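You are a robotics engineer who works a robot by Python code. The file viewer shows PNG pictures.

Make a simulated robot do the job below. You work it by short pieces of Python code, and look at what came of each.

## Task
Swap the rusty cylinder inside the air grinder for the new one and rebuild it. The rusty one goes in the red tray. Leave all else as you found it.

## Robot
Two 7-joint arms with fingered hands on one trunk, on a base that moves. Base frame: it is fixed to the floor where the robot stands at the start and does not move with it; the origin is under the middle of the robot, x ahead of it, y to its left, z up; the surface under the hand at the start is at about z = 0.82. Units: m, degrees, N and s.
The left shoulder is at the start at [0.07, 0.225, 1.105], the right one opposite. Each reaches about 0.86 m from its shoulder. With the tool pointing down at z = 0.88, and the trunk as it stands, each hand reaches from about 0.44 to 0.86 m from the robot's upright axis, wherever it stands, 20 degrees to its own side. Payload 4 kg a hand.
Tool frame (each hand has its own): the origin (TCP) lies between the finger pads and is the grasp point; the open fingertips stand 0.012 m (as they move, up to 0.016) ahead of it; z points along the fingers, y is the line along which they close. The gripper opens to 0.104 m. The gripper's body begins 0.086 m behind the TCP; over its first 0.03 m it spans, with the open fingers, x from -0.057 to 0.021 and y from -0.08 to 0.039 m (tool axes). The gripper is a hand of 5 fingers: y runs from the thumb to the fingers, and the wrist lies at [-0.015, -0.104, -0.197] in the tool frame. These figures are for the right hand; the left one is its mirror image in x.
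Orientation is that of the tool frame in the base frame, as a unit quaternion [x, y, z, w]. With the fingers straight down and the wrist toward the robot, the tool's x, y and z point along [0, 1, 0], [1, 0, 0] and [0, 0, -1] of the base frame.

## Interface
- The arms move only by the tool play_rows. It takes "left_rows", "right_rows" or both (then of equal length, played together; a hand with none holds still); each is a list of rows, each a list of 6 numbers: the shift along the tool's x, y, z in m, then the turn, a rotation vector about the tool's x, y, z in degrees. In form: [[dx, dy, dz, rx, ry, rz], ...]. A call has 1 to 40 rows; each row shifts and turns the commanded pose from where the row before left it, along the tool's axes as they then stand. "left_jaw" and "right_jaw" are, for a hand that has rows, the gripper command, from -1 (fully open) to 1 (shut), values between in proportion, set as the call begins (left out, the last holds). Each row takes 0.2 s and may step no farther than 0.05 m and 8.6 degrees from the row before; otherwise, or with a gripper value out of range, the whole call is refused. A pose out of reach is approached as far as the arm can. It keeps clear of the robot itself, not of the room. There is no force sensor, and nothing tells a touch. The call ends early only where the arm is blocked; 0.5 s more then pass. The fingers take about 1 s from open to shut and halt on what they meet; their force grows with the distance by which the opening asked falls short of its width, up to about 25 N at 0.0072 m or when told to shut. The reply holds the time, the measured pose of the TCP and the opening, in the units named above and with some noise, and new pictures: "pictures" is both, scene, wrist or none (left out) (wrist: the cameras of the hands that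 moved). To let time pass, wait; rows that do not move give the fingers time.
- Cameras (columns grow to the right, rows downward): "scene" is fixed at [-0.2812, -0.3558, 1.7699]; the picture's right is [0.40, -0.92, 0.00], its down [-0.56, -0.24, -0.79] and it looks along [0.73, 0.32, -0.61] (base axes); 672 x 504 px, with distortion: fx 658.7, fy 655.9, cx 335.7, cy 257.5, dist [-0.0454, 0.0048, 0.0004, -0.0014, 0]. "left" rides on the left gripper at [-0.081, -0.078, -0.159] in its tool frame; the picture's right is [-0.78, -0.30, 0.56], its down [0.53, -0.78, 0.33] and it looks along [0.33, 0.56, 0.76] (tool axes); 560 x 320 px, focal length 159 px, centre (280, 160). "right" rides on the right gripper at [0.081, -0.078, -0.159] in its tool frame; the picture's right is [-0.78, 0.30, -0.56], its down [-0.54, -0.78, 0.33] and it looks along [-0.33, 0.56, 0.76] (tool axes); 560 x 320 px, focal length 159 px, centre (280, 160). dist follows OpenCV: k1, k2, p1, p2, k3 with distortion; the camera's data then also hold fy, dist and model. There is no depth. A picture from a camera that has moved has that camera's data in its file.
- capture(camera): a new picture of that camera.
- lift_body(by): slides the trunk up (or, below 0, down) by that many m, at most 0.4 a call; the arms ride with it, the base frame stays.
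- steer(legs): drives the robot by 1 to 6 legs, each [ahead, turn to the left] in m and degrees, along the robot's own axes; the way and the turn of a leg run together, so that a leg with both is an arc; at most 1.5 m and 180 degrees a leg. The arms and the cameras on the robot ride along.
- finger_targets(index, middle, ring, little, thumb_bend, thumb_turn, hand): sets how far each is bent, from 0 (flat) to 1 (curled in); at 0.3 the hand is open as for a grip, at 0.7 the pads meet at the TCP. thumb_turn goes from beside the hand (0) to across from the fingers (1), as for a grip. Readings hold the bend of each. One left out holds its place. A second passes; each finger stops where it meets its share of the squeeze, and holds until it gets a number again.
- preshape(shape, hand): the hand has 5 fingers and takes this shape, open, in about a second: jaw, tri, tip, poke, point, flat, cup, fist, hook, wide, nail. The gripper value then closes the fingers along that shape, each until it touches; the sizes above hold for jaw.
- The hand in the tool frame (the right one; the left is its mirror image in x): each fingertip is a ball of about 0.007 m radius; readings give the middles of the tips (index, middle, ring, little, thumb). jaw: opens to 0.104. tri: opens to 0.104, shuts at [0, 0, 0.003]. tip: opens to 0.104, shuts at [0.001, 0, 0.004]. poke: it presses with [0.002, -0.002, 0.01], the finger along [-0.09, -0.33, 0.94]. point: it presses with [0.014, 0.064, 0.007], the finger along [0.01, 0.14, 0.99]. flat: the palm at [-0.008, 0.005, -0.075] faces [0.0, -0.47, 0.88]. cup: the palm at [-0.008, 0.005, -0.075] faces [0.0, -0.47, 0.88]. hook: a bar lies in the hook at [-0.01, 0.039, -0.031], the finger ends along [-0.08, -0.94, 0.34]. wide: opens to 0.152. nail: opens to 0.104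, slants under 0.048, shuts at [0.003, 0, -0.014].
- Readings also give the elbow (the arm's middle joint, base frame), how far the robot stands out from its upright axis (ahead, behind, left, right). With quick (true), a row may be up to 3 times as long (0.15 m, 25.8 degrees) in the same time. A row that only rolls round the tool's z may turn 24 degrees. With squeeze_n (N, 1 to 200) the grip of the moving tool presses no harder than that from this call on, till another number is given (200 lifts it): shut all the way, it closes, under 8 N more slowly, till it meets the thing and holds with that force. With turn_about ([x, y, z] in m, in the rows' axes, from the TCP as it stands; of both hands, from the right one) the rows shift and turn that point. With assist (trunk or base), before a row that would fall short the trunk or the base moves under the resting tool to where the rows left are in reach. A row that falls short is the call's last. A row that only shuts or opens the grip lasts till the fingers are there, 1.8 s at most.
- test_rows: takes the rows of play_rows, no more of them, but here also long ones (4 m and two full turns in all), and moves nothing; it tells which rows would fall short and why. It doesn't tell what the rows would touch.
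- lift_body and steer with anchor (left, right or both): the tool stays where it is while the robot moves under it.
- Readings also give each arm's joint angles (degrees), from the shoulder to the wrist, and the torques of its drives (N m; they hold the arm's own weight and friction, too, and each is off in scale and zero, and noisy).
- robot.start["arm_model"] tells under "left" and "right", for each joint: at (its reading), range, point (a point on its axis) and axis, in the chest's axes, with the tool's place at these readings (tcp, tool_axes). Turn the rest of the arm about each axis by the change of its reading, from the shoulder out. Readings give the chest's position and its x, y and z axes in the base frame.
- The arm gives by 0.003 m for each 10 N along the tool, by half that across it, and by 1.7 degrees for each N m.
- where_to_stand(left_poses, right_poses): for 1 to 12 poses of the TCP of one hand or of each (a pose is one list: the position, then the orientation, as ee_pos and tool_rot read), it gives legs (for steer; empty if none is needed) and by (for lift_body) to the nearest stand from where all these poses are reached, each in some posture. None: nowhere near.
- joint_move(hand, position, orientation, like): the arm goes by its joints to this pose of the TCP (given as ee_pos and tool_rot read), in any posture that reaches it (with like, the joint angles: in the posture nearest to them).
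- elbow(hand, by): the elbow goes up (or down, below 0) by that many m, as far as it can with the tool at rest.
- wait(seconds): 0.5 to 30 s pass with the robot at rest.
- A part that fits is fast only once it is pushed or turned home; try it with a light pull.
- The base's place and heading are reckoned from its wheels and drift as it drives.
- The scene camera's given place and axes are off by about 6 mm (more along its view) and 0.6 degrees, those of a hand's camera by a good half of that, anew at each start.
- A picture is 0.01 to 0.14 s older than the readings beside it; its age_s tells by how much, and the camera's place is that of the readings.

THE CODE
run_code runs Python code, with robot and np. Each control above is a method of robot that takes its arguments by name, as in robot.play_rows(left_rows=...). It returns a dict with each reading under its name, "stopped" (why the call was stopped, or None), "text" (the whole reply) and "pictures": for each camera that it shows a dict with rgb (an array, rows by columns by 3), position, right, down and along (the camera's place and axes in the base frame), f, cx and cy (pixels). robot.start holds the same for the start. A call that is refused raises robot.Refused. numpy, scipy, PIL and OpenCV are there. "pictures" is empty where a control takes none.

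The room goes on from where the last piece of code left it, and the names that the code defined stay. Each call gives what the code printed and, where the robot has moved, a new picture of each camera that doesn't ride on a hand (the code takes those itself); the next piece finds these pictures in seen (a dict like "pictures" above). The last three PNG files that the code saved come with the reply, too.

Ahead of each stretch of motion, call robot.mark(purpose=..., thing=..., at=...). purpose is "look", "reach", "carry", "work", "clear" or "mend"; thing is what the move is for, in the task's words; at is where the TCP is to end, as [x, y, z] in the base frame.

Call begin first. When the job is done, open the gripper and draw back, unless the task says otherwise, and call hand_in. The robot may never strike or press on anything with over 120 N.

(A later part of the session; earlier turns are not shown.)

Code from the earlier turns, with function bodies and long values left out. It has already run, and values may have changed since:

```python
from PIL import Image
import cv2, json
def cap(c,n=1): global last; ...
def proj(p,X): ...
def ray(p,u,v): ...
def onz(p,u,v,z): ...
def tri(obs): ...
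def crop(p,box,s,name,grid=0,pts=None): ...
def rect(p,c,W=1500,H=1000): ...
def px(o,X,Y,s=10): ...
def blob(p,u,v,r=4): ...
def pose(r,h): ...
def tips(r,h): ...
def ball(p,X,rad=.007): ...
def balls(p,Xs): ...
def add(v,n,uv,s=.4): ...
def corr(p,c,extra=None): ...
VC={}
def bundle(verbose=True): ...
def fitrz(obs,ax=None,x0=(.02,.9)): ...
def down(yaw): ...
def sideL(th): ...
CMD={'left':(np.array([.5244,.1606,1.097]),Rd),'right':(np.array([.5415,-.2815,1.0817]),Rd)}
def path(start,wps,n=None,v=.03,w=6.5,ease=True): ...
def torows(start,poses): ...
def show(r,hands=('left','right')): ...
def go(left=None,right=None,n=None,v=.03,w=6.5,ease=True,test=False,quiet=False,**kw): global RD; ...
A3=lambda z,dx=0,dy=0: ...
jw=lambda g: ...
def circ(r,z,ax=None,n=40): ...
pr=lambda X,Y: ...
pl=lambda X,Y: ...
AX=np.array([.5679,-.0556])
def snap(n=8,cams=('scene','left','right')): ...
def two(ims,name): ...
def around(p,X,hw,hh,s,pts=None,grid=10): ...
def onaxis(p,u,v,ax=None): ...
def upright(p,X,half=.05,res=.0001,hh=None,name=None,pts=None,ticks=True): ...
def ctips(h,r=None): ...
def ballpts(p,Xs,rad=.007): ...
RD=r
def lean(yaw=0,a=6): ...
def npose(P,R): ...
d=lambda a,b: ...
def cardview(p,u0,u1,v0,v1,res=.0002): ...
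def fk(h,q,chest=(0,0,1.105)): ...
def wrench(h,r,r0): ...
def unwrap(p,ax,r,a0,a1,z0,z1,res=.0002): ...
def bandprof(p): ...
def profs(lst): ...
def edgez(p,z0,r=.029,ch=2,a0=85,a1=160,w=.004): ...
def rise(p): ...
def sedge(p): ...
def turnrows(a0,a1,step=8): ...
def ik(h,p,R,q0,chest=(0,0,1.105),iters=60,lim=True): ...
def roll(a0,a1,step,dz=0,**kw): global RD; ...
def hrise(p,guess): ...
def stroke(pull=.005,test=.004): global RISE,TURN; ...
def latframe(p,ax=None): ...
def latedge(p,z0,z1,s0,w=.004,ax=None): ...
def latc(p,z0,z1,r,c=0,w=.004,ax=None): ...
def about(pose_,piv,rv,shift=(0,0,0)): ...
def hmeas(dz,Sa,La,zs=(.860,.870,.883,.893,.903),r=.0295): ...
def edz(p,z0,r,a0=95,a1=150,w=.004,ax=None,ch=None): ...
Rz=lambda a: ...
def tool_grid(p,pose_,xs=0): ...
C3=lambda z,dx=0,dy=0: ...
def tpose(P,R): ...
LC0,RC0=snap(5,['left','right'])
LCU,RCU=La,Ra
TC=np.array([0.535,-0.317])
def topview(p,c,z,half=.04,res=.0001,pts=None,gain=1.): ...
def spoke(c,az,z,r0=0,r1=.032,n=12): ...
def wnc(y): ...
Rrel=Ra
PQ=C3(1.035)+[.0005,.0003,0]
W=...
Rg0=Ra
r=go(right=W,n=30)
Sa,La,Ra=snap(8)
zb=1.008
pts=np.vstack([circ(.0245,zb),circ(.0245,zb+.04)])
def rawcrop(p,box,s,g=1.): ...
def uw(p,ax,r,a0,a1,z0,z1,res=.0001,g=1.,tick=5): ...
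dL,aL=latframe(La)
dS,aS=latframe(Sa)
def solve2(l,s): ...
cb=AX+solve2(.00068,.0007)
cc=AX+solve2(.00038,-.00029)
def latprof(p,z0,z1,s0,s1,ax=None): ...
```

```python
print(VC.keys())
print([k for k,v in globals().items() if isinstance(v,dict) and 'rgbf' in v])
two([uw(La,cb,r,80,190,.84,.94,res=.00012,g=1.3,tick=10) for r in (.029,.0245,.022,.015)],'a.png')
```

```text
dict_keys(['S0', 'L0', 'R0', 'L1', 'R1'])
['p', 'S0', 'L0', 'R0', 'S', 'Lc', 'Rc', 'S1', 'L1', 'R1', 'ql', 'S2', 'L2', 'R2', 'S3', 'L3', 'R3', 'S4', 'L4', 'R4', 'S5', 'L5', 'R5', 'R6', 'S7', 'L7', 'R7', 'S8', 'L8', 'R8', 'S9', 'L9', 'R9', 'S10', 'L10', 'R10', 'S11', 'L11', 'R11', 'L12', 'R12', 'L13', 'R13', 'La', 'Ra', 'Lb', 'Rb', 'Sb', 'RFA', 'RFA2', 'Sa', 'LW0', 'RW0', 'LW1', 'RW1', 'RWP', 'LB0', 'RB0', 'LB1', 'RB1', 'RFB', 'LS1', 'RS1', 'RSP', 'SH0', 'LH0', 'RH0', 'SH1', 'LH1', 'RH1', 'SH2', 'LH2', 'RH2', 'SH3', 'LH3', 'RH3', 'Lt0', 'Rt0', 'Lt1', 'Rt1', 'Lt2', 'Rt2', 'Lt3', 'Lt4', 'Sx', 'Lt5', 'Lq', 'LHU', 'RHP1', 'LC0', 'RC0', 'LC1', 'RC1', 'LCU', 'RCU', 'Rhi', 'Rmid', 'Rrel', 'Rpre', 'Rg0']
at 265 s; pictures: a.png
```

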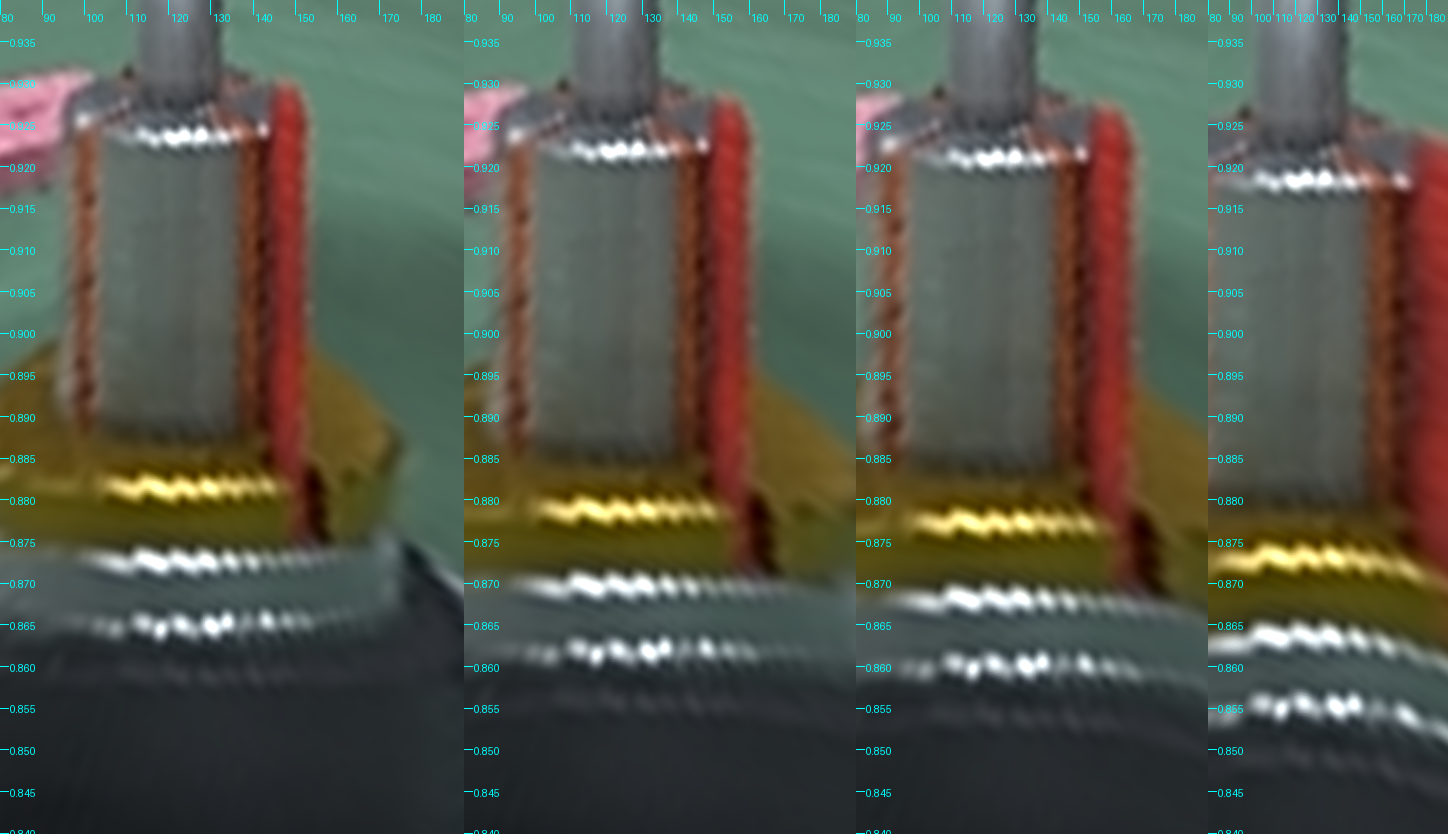

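```python
two([uw(p,cb,.0245,80,190,.84,.96,res=.00012,g=1.3,tick=10) for p in (LC0,LCU,La)],'a.png')
for p in (LC0,LCU,La): print(p['position'].round(4))
```

```text
[0.4495 0.1315 0.9947]
[0.4482 0.1318 0.9943]
[0.4492 0.1314 0.9952]
at 265 s; pictures: a.png
```

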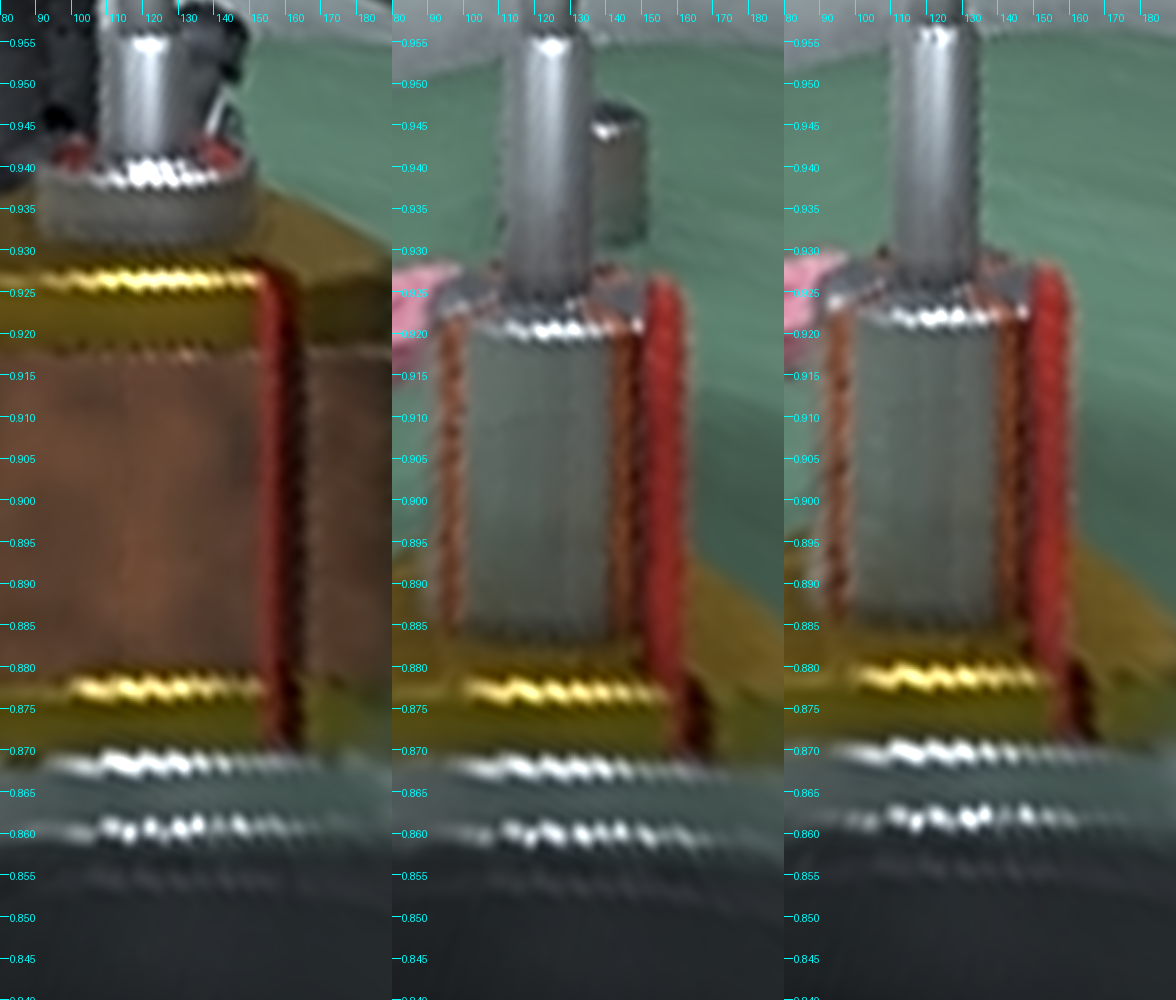

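```python
YQ=20.5
PQ2=np.r_[PQ[:2]+[0.0002,-0.0003],.962]
r=go(right=[tpose(PQ2,lean(YQ,25))],n=8)
Sa,La,Ra=snap(12)
La['gain']=1.4;Sa['gain']=1.6
zb=.930
two([upright(La,A3(.925),half=.04,res=.00012,hh=.065)[0],upright(Sa,A3(.925),half=.04,res=.00012,hh=.065)[0]],'a.png')
for nm,p in (('L',La),('S',Sa)):
    print(nm,'base',latc(p,.834,.850,.029),'cyl lo',latc(p,.932,.942,.0245),'cyl mid',latc(p,.942,.952,.0245),'rotor',latc(p,.895,.915,.015,w=.002))
two([uw(La,cb,.0245,130,190,.855,.98,g=1.3,res=.00012),uw(La,cb,.022,130,190,.855,.98,g=1.3,res=.00012),uw(Sa,cb,.0245,130,190,.855,.98,g=1.6,res=.00012),uw(Sa,cb,.022,130,190,.855,.98,g=1.6,res=.00012)],'b.png')
```

```text
right pos [ 0.5692 -0.0574  0.9668] err mm [1.4 0.4 1.6] rot err [-0.01  0.    0.2 ] gap 0.0405 q [105.9, 42.2, -105.5, 101.1, -86.7, 40.0, -131.7] tq [14.21, -2.05, 7.37, -2.0, 0.09, -1.32, 0.0]
t 266.7 stopped None chest [0.001, 0.0001, 1.1069]
L base (np.float64(0.68), np.float64(58.6)) cyl lo (np.float64(-0.08), np.float64(50.0)) cyl mid (np.float64(-0.09), np.float64(50.2)) rotor (np.float64(1.56), np.float64(30.0))
S base (np.float64(0.4), np.float64(57.3)) cyl lo (np.float64(-0.14), np.float64(49.5)) cyl mid (np.float64(-0.39), np.float64(49.2)) rotor (np.float64(0.74), np.float64(30.4))
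at 267 s; pictures: scene, a.png, b.png
```

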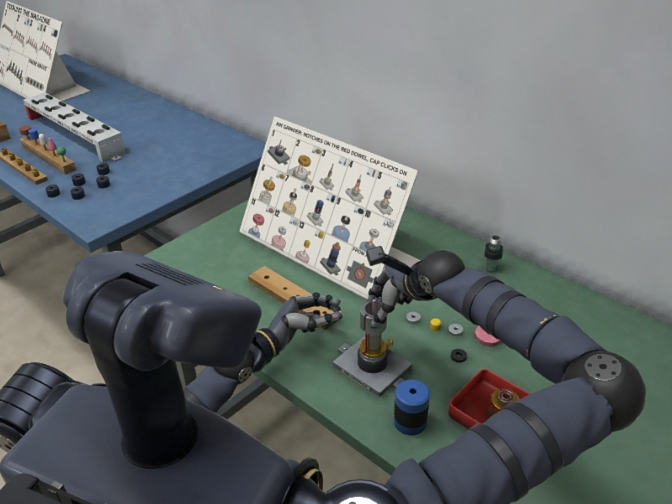

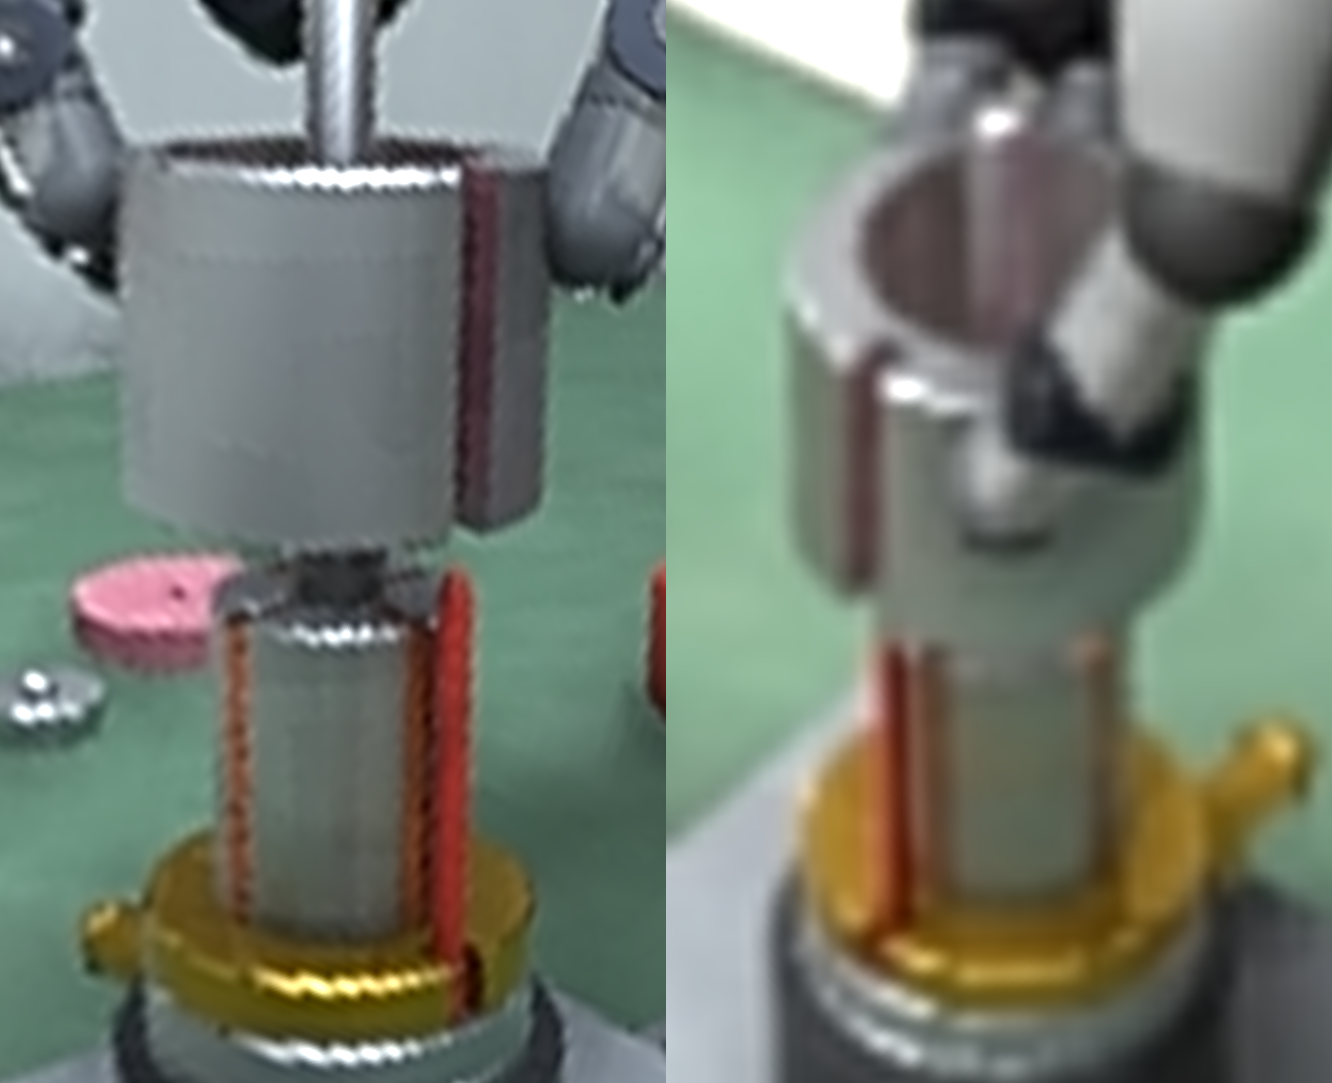

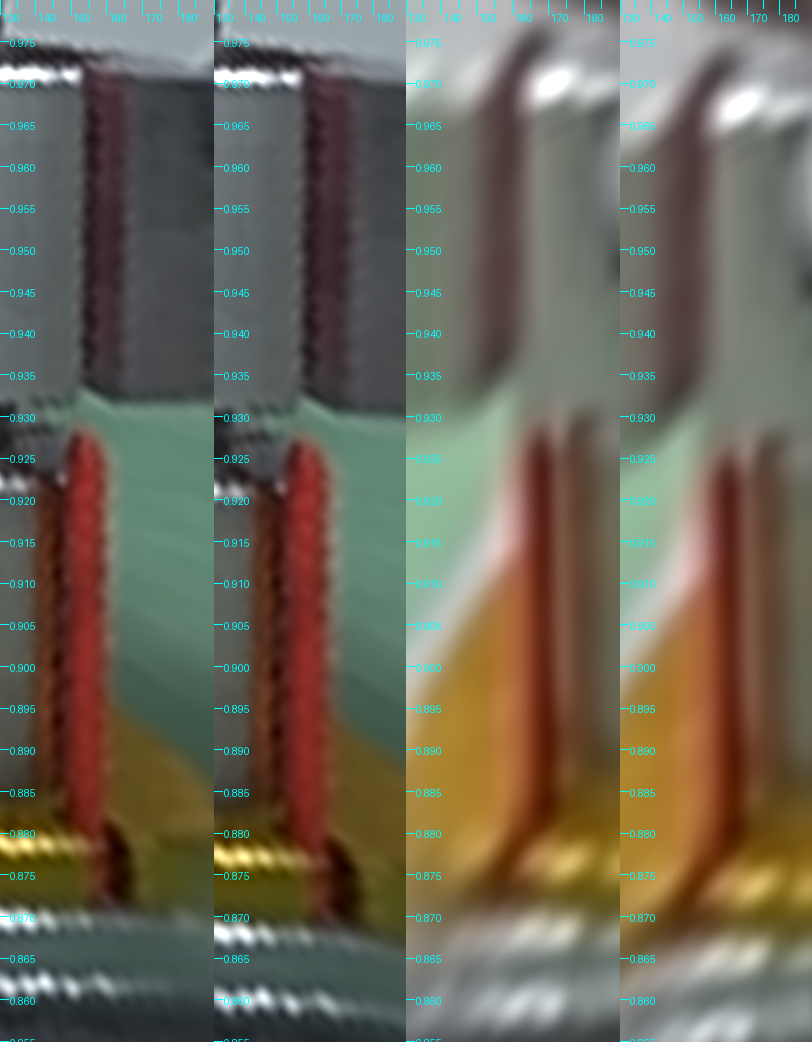

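```python
d=solve2(.0008,.00065);print(d)
PQ3=np.r_[PQ2[:2]+d,.945]
r0=RD
r=go(right=[tpose([*PQ3[:2],.9595],lean(YQ,25)),tpose(PQ3,lean(YQ,25))],n=7)
print(wrench('right',r,r0))
Sa,La,Ra=snap(12)
La['gain']=1.4;Sa['gain']=1.6
two([upright(La,A3(.915),half=.04,res=.00012,hh=.06)[0],upright(Sa,A3(.915),half=.04,res=.00012,hh=.06)[0]],'a.png')
for nm,p in (('L',La),('S',Sa)):
    print(nm,'base',latc(p,.834,.850,.029),'cyl lo',latc(p,.916,.926,.0245),'cyl mid',latc(p,.926,.936,.0245))
print('top edge',edz(La,.954,.0245),'plate edge',edz(La,.8785,.0245,w=.002))
```

```text
[-0.00041754 -0.00083498]
right pos [ 0.5684 -0.0591  0.9498] err mm [ 1.  -0.5  1.6] rot err [-0.01  0.    0.2 ] gap 0.0405 q [104.2, 42.4, -106.3, 101.5, -88.9, 38.3, -130.8] tq [13.59, -1.74, 7.06, -1.28, 0.01, -1.57, 0.01]
t 268.3 stopped None chest [0.0011, -0.0, 1.1069]
[-3.53 -0.8  -1.95  0.57 -0.95 -0.46]
L base (np.float64(0.63), np.float64(58.5)) cyl lo (np.float64(0.88), np.float64(49.8)) cyl mid (np.float64(1.02), np.float64(49.6))
S base (np.float64(-0.04), np.float64(56.4)) cyl lo (np.float64(0.13), np.float64(49.9)) cyl mid (np.float64(0.0), np.float64(49.6))
top edge 0.95337 plate edge 0.87998
at 268 s; pictures: scene, a.png
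```

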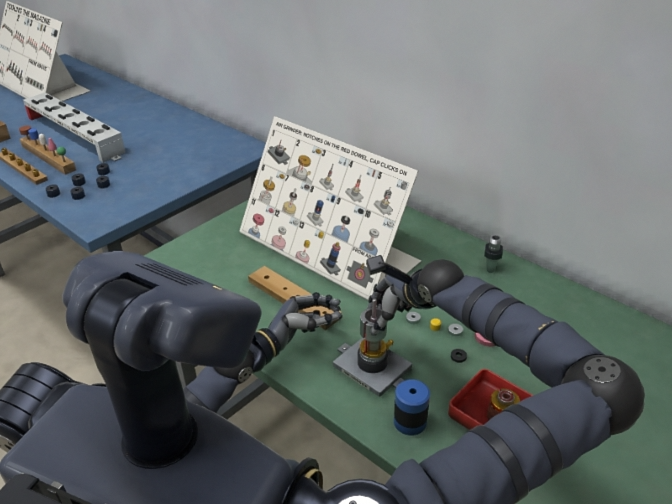

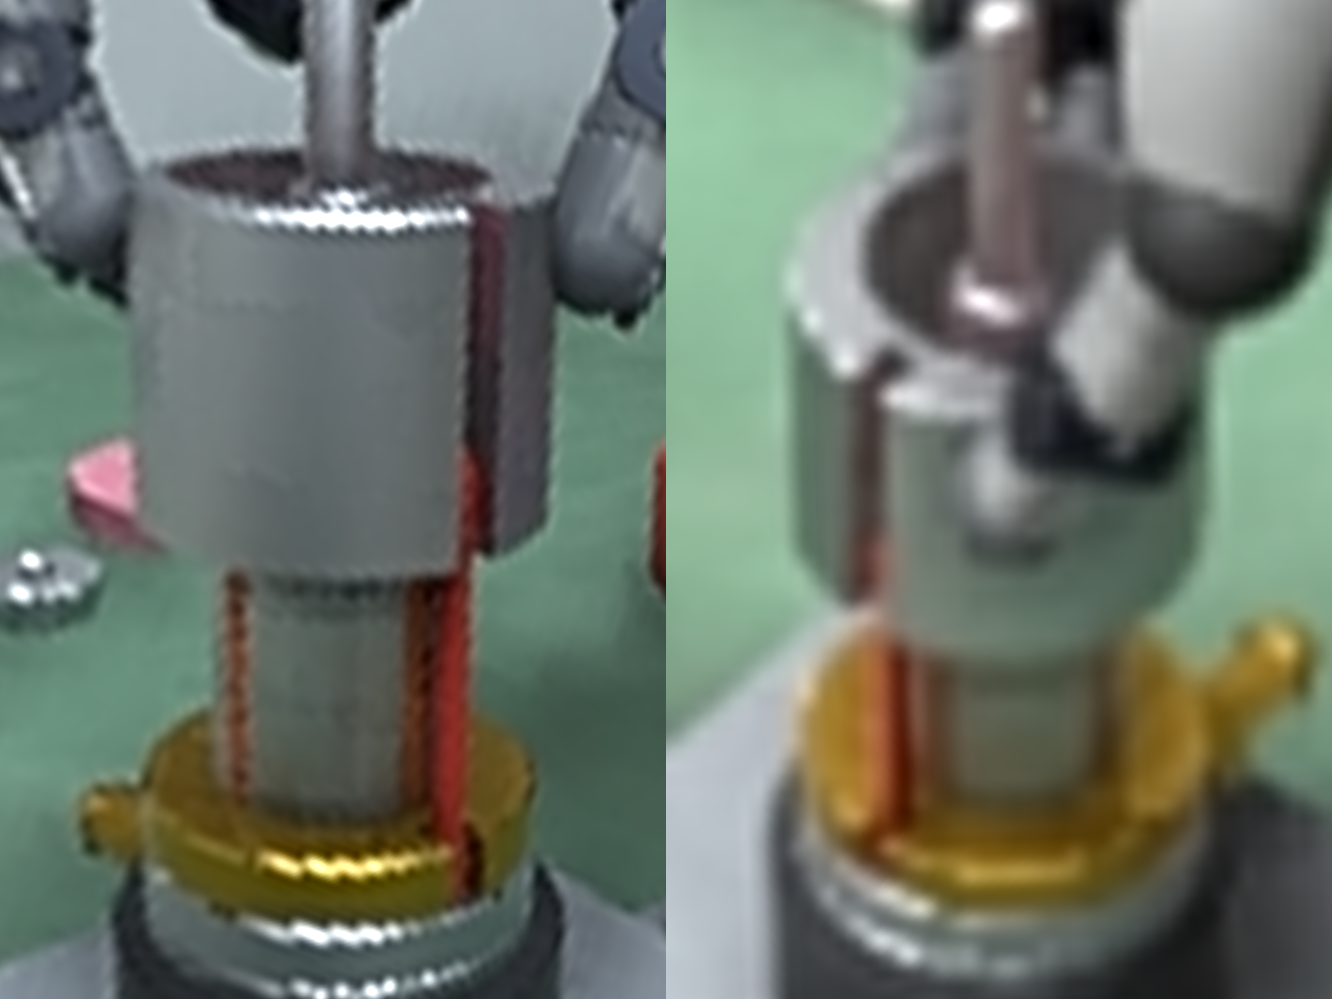

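```python
PQ4=np.r_[PQ3[:2],.9083]
r0=RD
r=go(right=[tpose(PQ4,lean(YQ,25))],n=8)
print(wrench('right',r,r0))
Sa,La,Ra=snap(12)
La['gain']=1.4;Sa['gain']=1.6
two([upright(La,A3(.905),half=.04,res=.00012,hh=.06)[0],upright(Sa,A3(.905),half=.04,res=.00012,hh=.06)[0]],'a.png')
for nm,p in (('L',La),('S',Sa)):
    print(nm,'base',latc(p,.834,.850,.029),'cyl lo',latc(p,.882,.892,.0245),'cyl mid',latc(p,.892,.900,.0245))
two([uw(p,cb,.0245,80,190,.84,.96,res=.00012,g=1.3,tick=10) for p in (LC0,La)],'b.png')
```

```text
right pos [ 0.5681 -0.0591  0.9153] err mm [ 0.7 -0.5  3.8] rot err [ 0.09 -0.06  0.18] gap 0.0405 q [100.6, 42.3, -107.8, 101.6, -93.6, 34.9, -129.1] tq [12.67, -1.37, 6.16, -0.57, 0.12, -0.81, -0.14]
t 270.2 stopped None chest [0.0011, 0.0001, 1.107]
[-2.59 -1.91 -0.3  -0.21  0.12  0.07]
L base (np.float64(0.6), np.float64(58.5)) cyl lo (np.float64(1.31), np.float64(49.8)) cyl mid (np.float64(1.15), np.float64(49.7))
S base (np.float64(-0.13), np.float64(56.2)) cyl lo (np.float64(0.06), np.float64(48.7)) cyl mid (np.float64(0.88), np.float64(49.9))
at 270 s; pictures: scene, a.png, b.png
```

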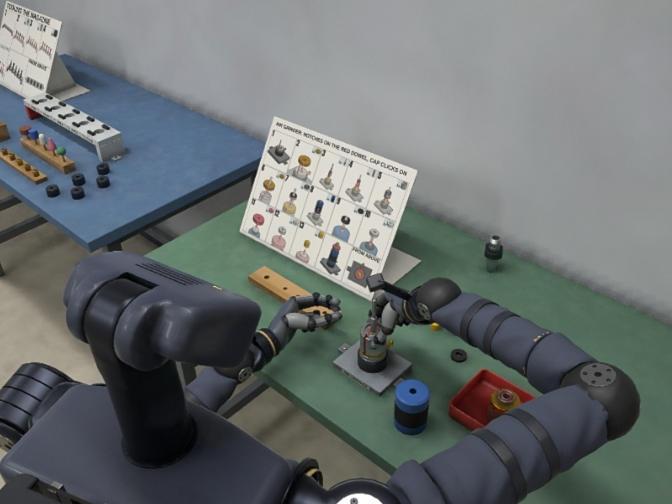

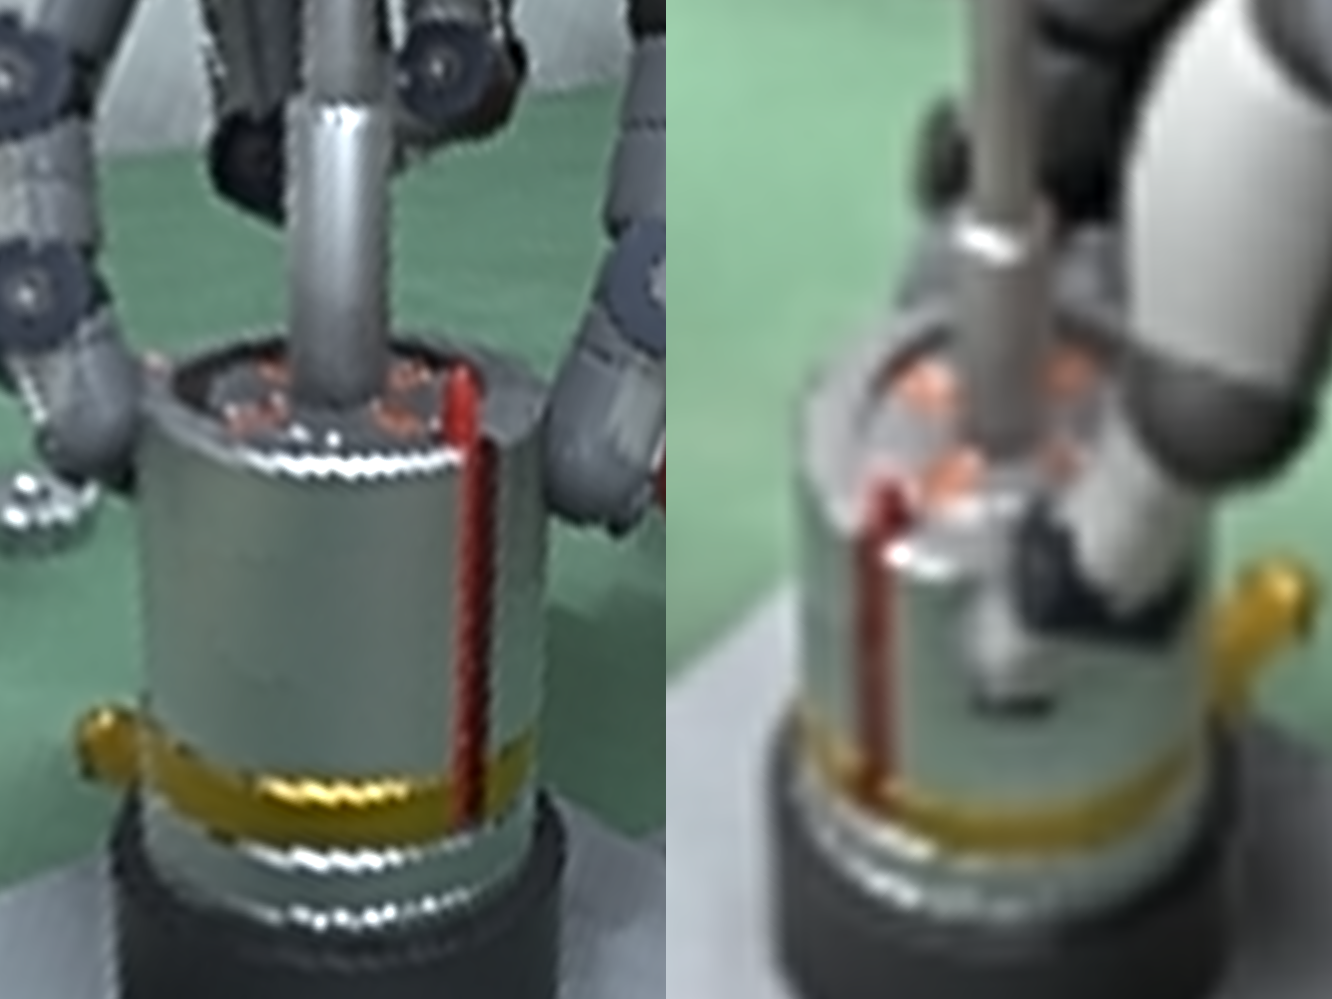

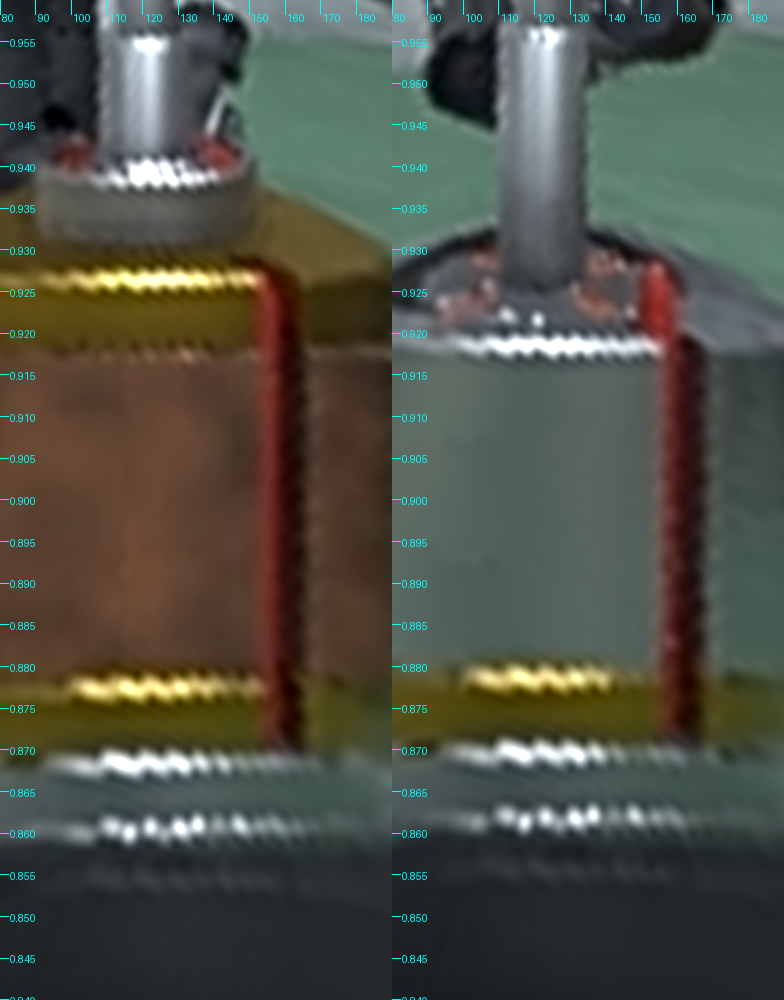

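```python
def lats(p,zs,r=.0245,w=.002):
    return [(z,round(latedge(p,z,z+.005,-r+.0007,w)*1e3,2),round(latedge(p,z,z+.005,r+.0007,w)*1e3,2)) for z in zs]
for p in (LC0,La): print([tuple(float(x) for x in t) for t in lats(p,[.863,.871,.880,.886,.892,.898])])
def flat(p,z0,z1,half=.035,res=.0001,g=1.3):
    d,a=latframe(p);s=np.arange(-half,half,res);zz=np.arange(z1,z0,-res)
    X=(np.r_[AX,0]+s[None,:,None]*a+zz[:,None,None]*np.array([0,0,1.])).reshape(-1,3)
    uv=proj(p,X).astype(np.float32).reshape(len(zz),len(s),2)
    return Image.fromarray(np.clip(cv2.remap(p['rgbf'],uv[...,0].copy(),uv[...,1].copy(),cv2.INTER_CUBIC)*g,0,255).astype(np.uint8))
two([flat(p,.84,.94) for p in (LC0,La)],'a.png')
```

```text
[(0.863, -25.1, 26.66), (0.871, -25.07, 24.77), (0.88, -24.45, 25.31), (0.886, -24.38, 25.11), (0.892, -24.27, 25.25), (0.898, -24.35, 25.25)]
[(0.863, -24.52, 25.8), (0.871, -24.97, 25.77), (0.88, -23.54, 26.11), (0.886, -23.6, 26.18), (0.892, -23.67, 25.92), (0.898, -23.72, 26.01)]
at 270 s; pictures: a.png
```

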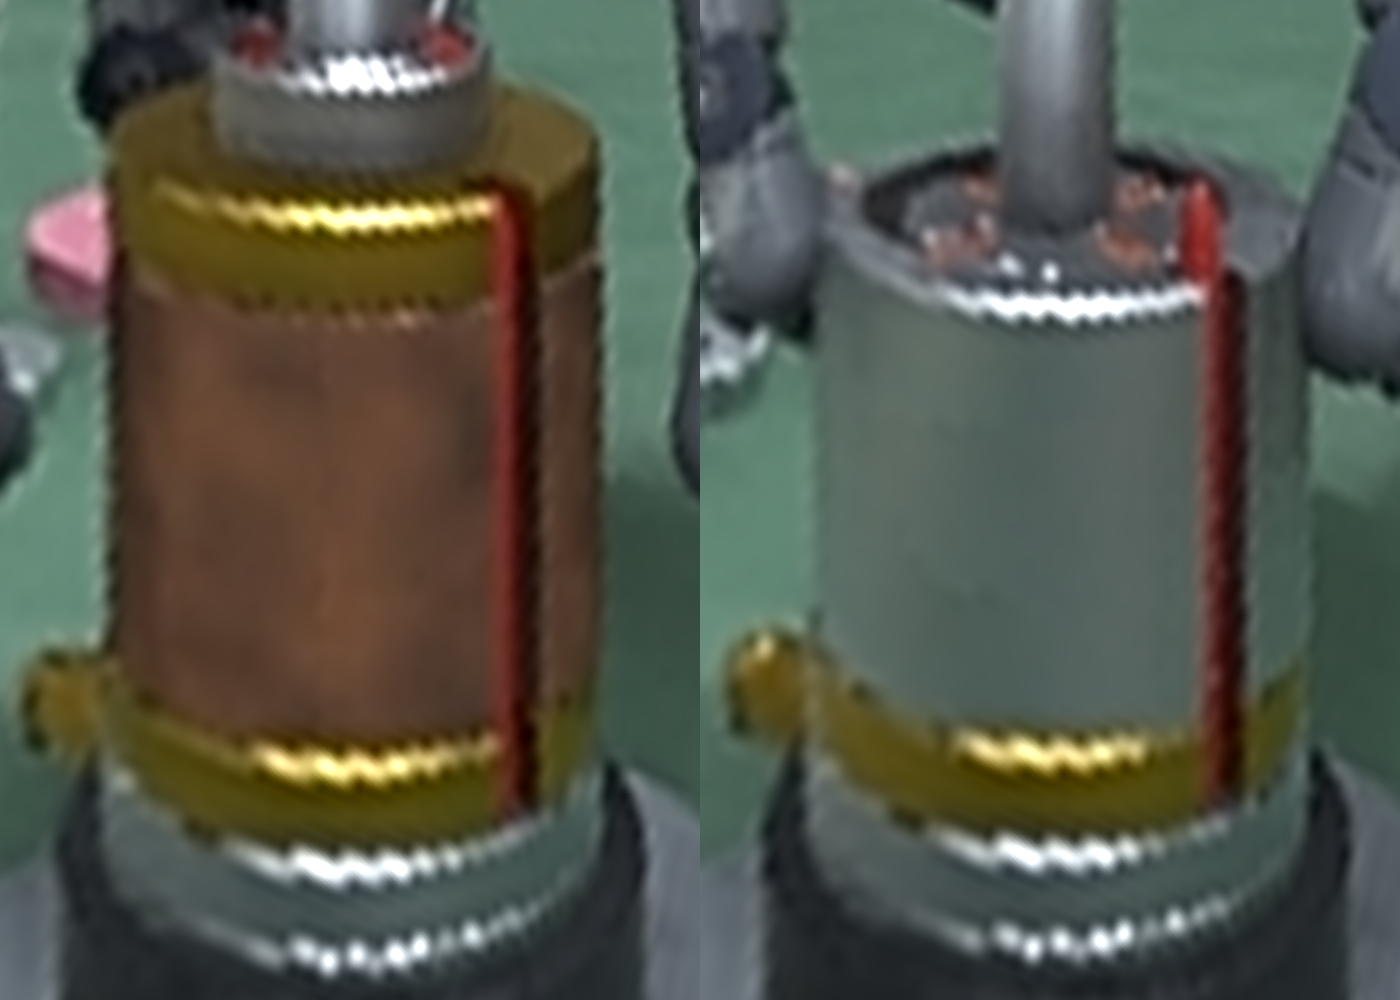

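```python
TS=TC+[.002,0]
pts=np.vstack([circ(.0245,.8725,TS),spoke(TS,40,.8725)])
two([topview(p,TS,.8725,.04,.00015,pts,g) for p,g in ((Sa,1.4),(Rrel,1.3))],'a.png')
u=np.array([np.cos(np.radians(YQ-90)),np.sin(np.radians(YQ-90)),0])
PQ5=PQ4+[.00025,.00016,.0015]
Wt=[tpose(PQ5+.015*u+[0,0,.015],lean(YQ,25)),tpose(PQ5+.06*u+[0,0,.04],lean(YQ-8,22)),tpose([.575,-.21,.955],lean(-45,12)),(np.array([*TS+[.005,.02],.93]),down(-92)),(np.array([*TS,.905]),down(-100))]
go(right=Wt,test=True)
```

```text
26 every row is in reach
right fingertips at the last pose, as now bent (base frame): [[0.541, -0.346, 0.903], [0.524, -0.343, 0.903], [0.513, -0.309, 0.972], [0.502, -0.305, 0.977], [0.543, -0.288, 0.904]]
at 270 s; pictures: scene, a.png
```

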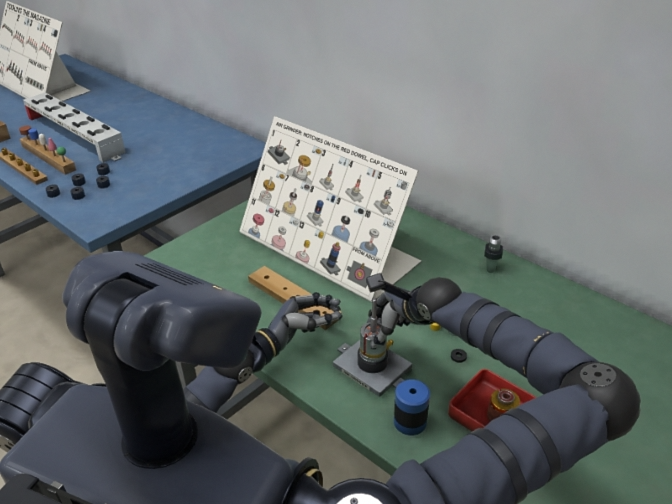

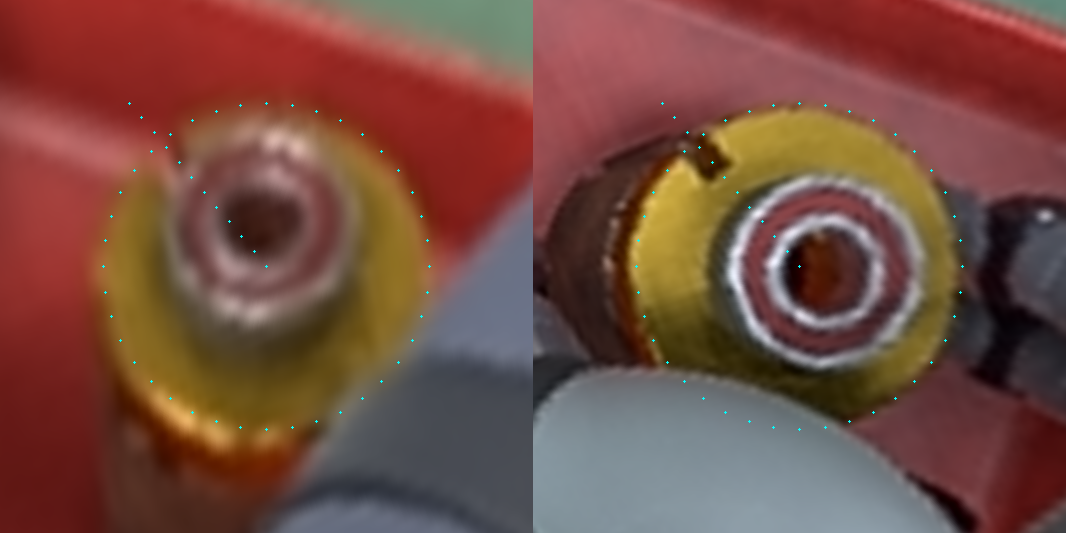

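```python
robot.mark(purpose="clear",thing="new cylinder",at=list((PQ5+.06*u+[0,0,.04]).round(3)))
r=go(right=[tpose(PQ5,lean(YQ,25))],n=3,right_jaw=jw(.066))
print(r['right_fingertips'])
TS=TC+[.001,.0005]
Wt[-1]=(np.array([*TS,.90]),down(-102))
robot.mark(purpose="reach",thing="end plate with the bearing on it",at=[TS[0],TS[1],.874])
r=go(right=Wt,n=27)
Sa,La,Ra=snap(12)
pts=np.vstack([circ(.0245,.8725,TS),spoke(TS,38,.8725)])
two([topview(Ra,TS,.8725,.04,.00012,pts,1.3),topview(Ra,TS,.8805,.04,.00012,circ(.014,.8805,TS),1.3)],'a.png')
two([flat(La,.84,.94),upright(La,[*TS,.87],half=.05,res=.00015,hh=.06,pts=np.vstack([circ(.0245,.8725,TS),circ(.0245,.8645,TS)]))[0]],'b.png')
print(latc(La,.834,.850,.029),latc(La,.885,.90,.0245))
```

```text
right pos [ 0.5678 -0.0592  0.9151] err mm [ 0.2 -0.8  2.1] rot err [-0.01  0.    0.2 ] gap 0.0675 q [100.6, 42.2, -107.8, 101.5, -93.5, 35.0, -129.2] tq [13.0, -1.46, 6.55, -0.94, 0.02, -1.02, -0.12]
t 272.0 stopped None chest [0.0009, 0.0001, 1.1069]
[[0.0086, 0.0393, 0.0044], [-0.0085, 0.0392, 0.004], [-0.0256, -0.0072, -0.0561], [-0.0365, -0.008, -0.0625], [0.0001, -0.0417, 0.0036]]
right pos [ 0.5372 -0.3172  0.9015] err mm [ 1.2 -0.7  1.5] rot err [ 0.02  0.23 -0.05] gap 0.0679 q [109.5, 38.5, -119.8, 91.8, -93.4, 104.9, -30.6] tq [13.39, -2.03, 5.11, -1.7, -0.09, 1.06, -0.05]
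t 277.9 stopped None chest [0.001, 0.0004, 1.1065]
(np.float64(0.69), np.float64(58.5)) (np.float64(1.63), np.float64(49.6))
at 278 s; pictures: scene, a.png, b.png
```

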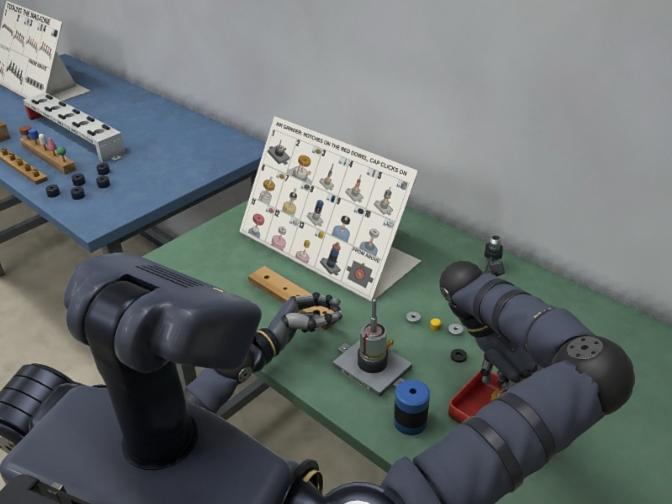

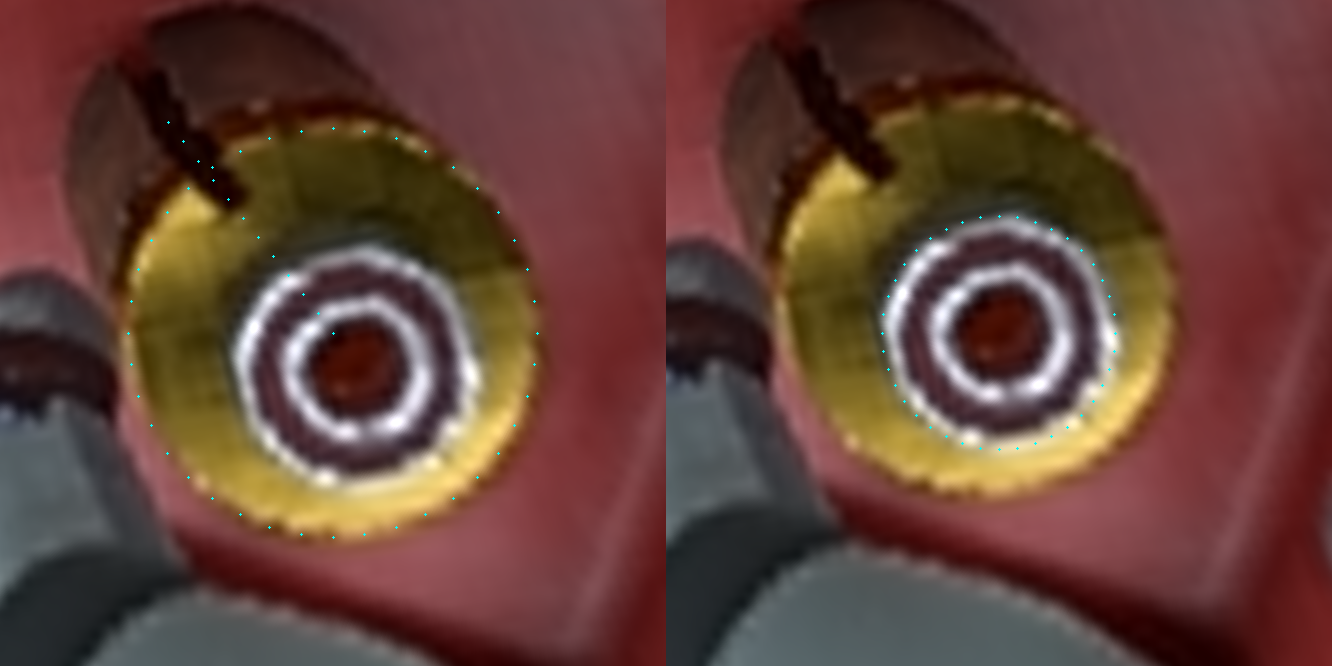

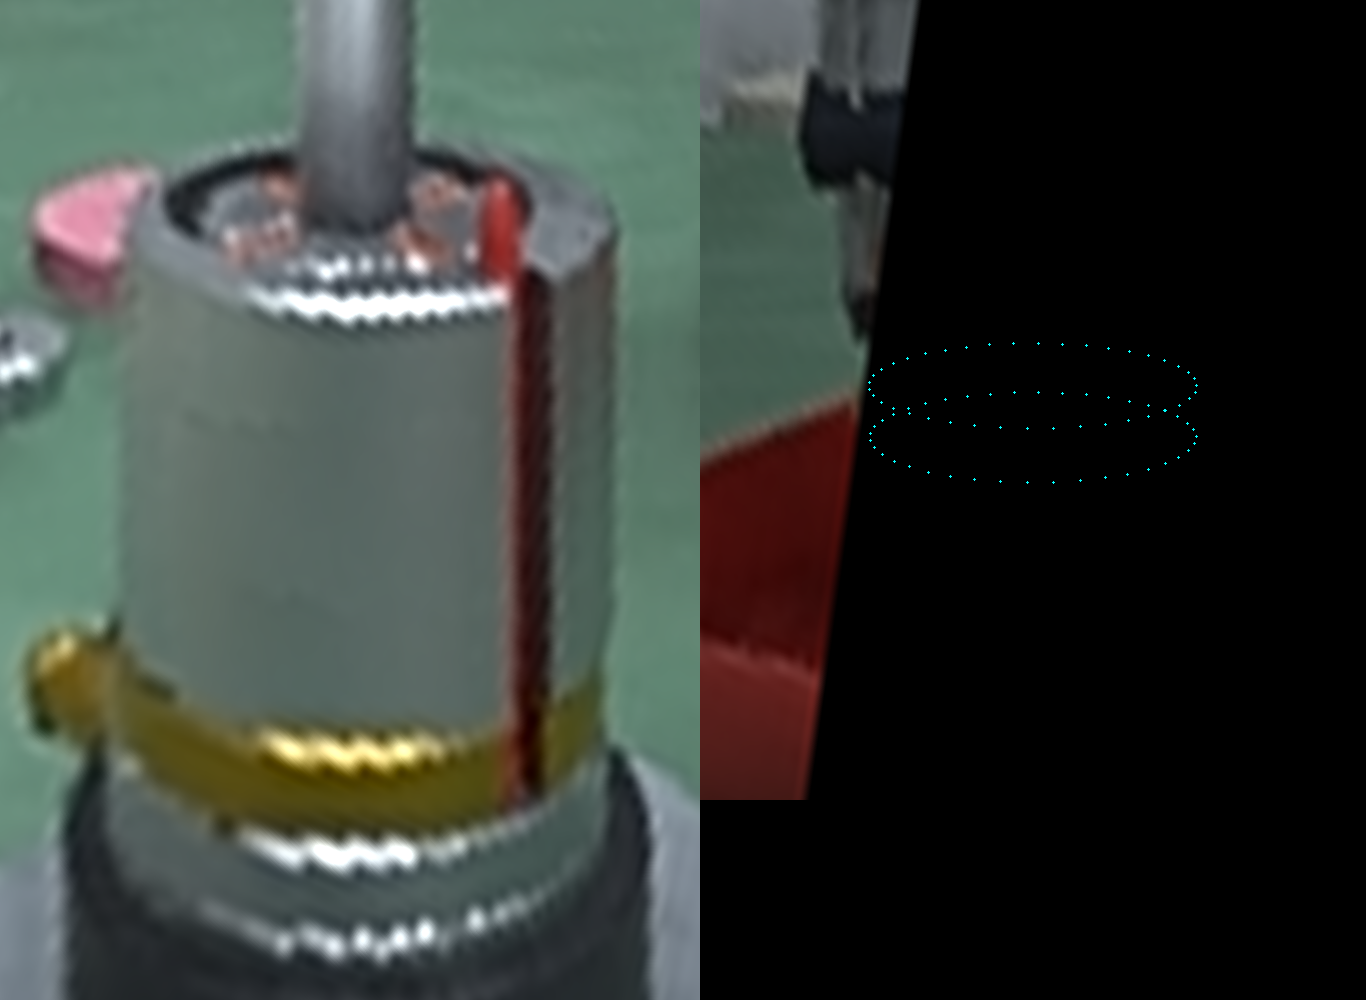

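```python
Rph=Ra
GP=np.array([TS[0]-.0003,TS[1]+.0005,.8724]);YE=-102
r=go(right=[(GP,down(YE))],n=4,right_jaw=jw(.058))
Sa,La,Ra=snap(12);Ra['gain']=1.5;Sa['gain']=1.5
T=ctips('right')[[0,1,4]];print(T.round(4))
pts=np.vstack([circ(.0245,.8725,TS),circ(.0245,.8645,TS)])
two([upright(p,[*TS,.868],half=.05,res=.00013,hh=.045,pts=np.vstack([pts,ballpts(p,T)]))[0] for p in (Ra,Sa)],'a.png')
```

```text
right pos [ 0.536  -0.3171  0.875 ] err mm [ 0.3 -1.1  2.6] rot err [0.02 0.23 0.07] gap 0.0563 q [107.4, 37.9, -121.6, 91.7, -94.2, 101.9, -29.1] tq [13.48, -1.95, 5.01, -1.65, -0.16, 0.97, -0.09]
t 279.1 stopped None chest [0.0009, 0.0004, 1.1061]
[[ 0.537  -0.3521  0.868 ]
 [ 0.5199 -0.3483  0.8687]
 [ 0.5431 -0.281   0.8692]]
at 279 s; pictures: scene, a.png
```

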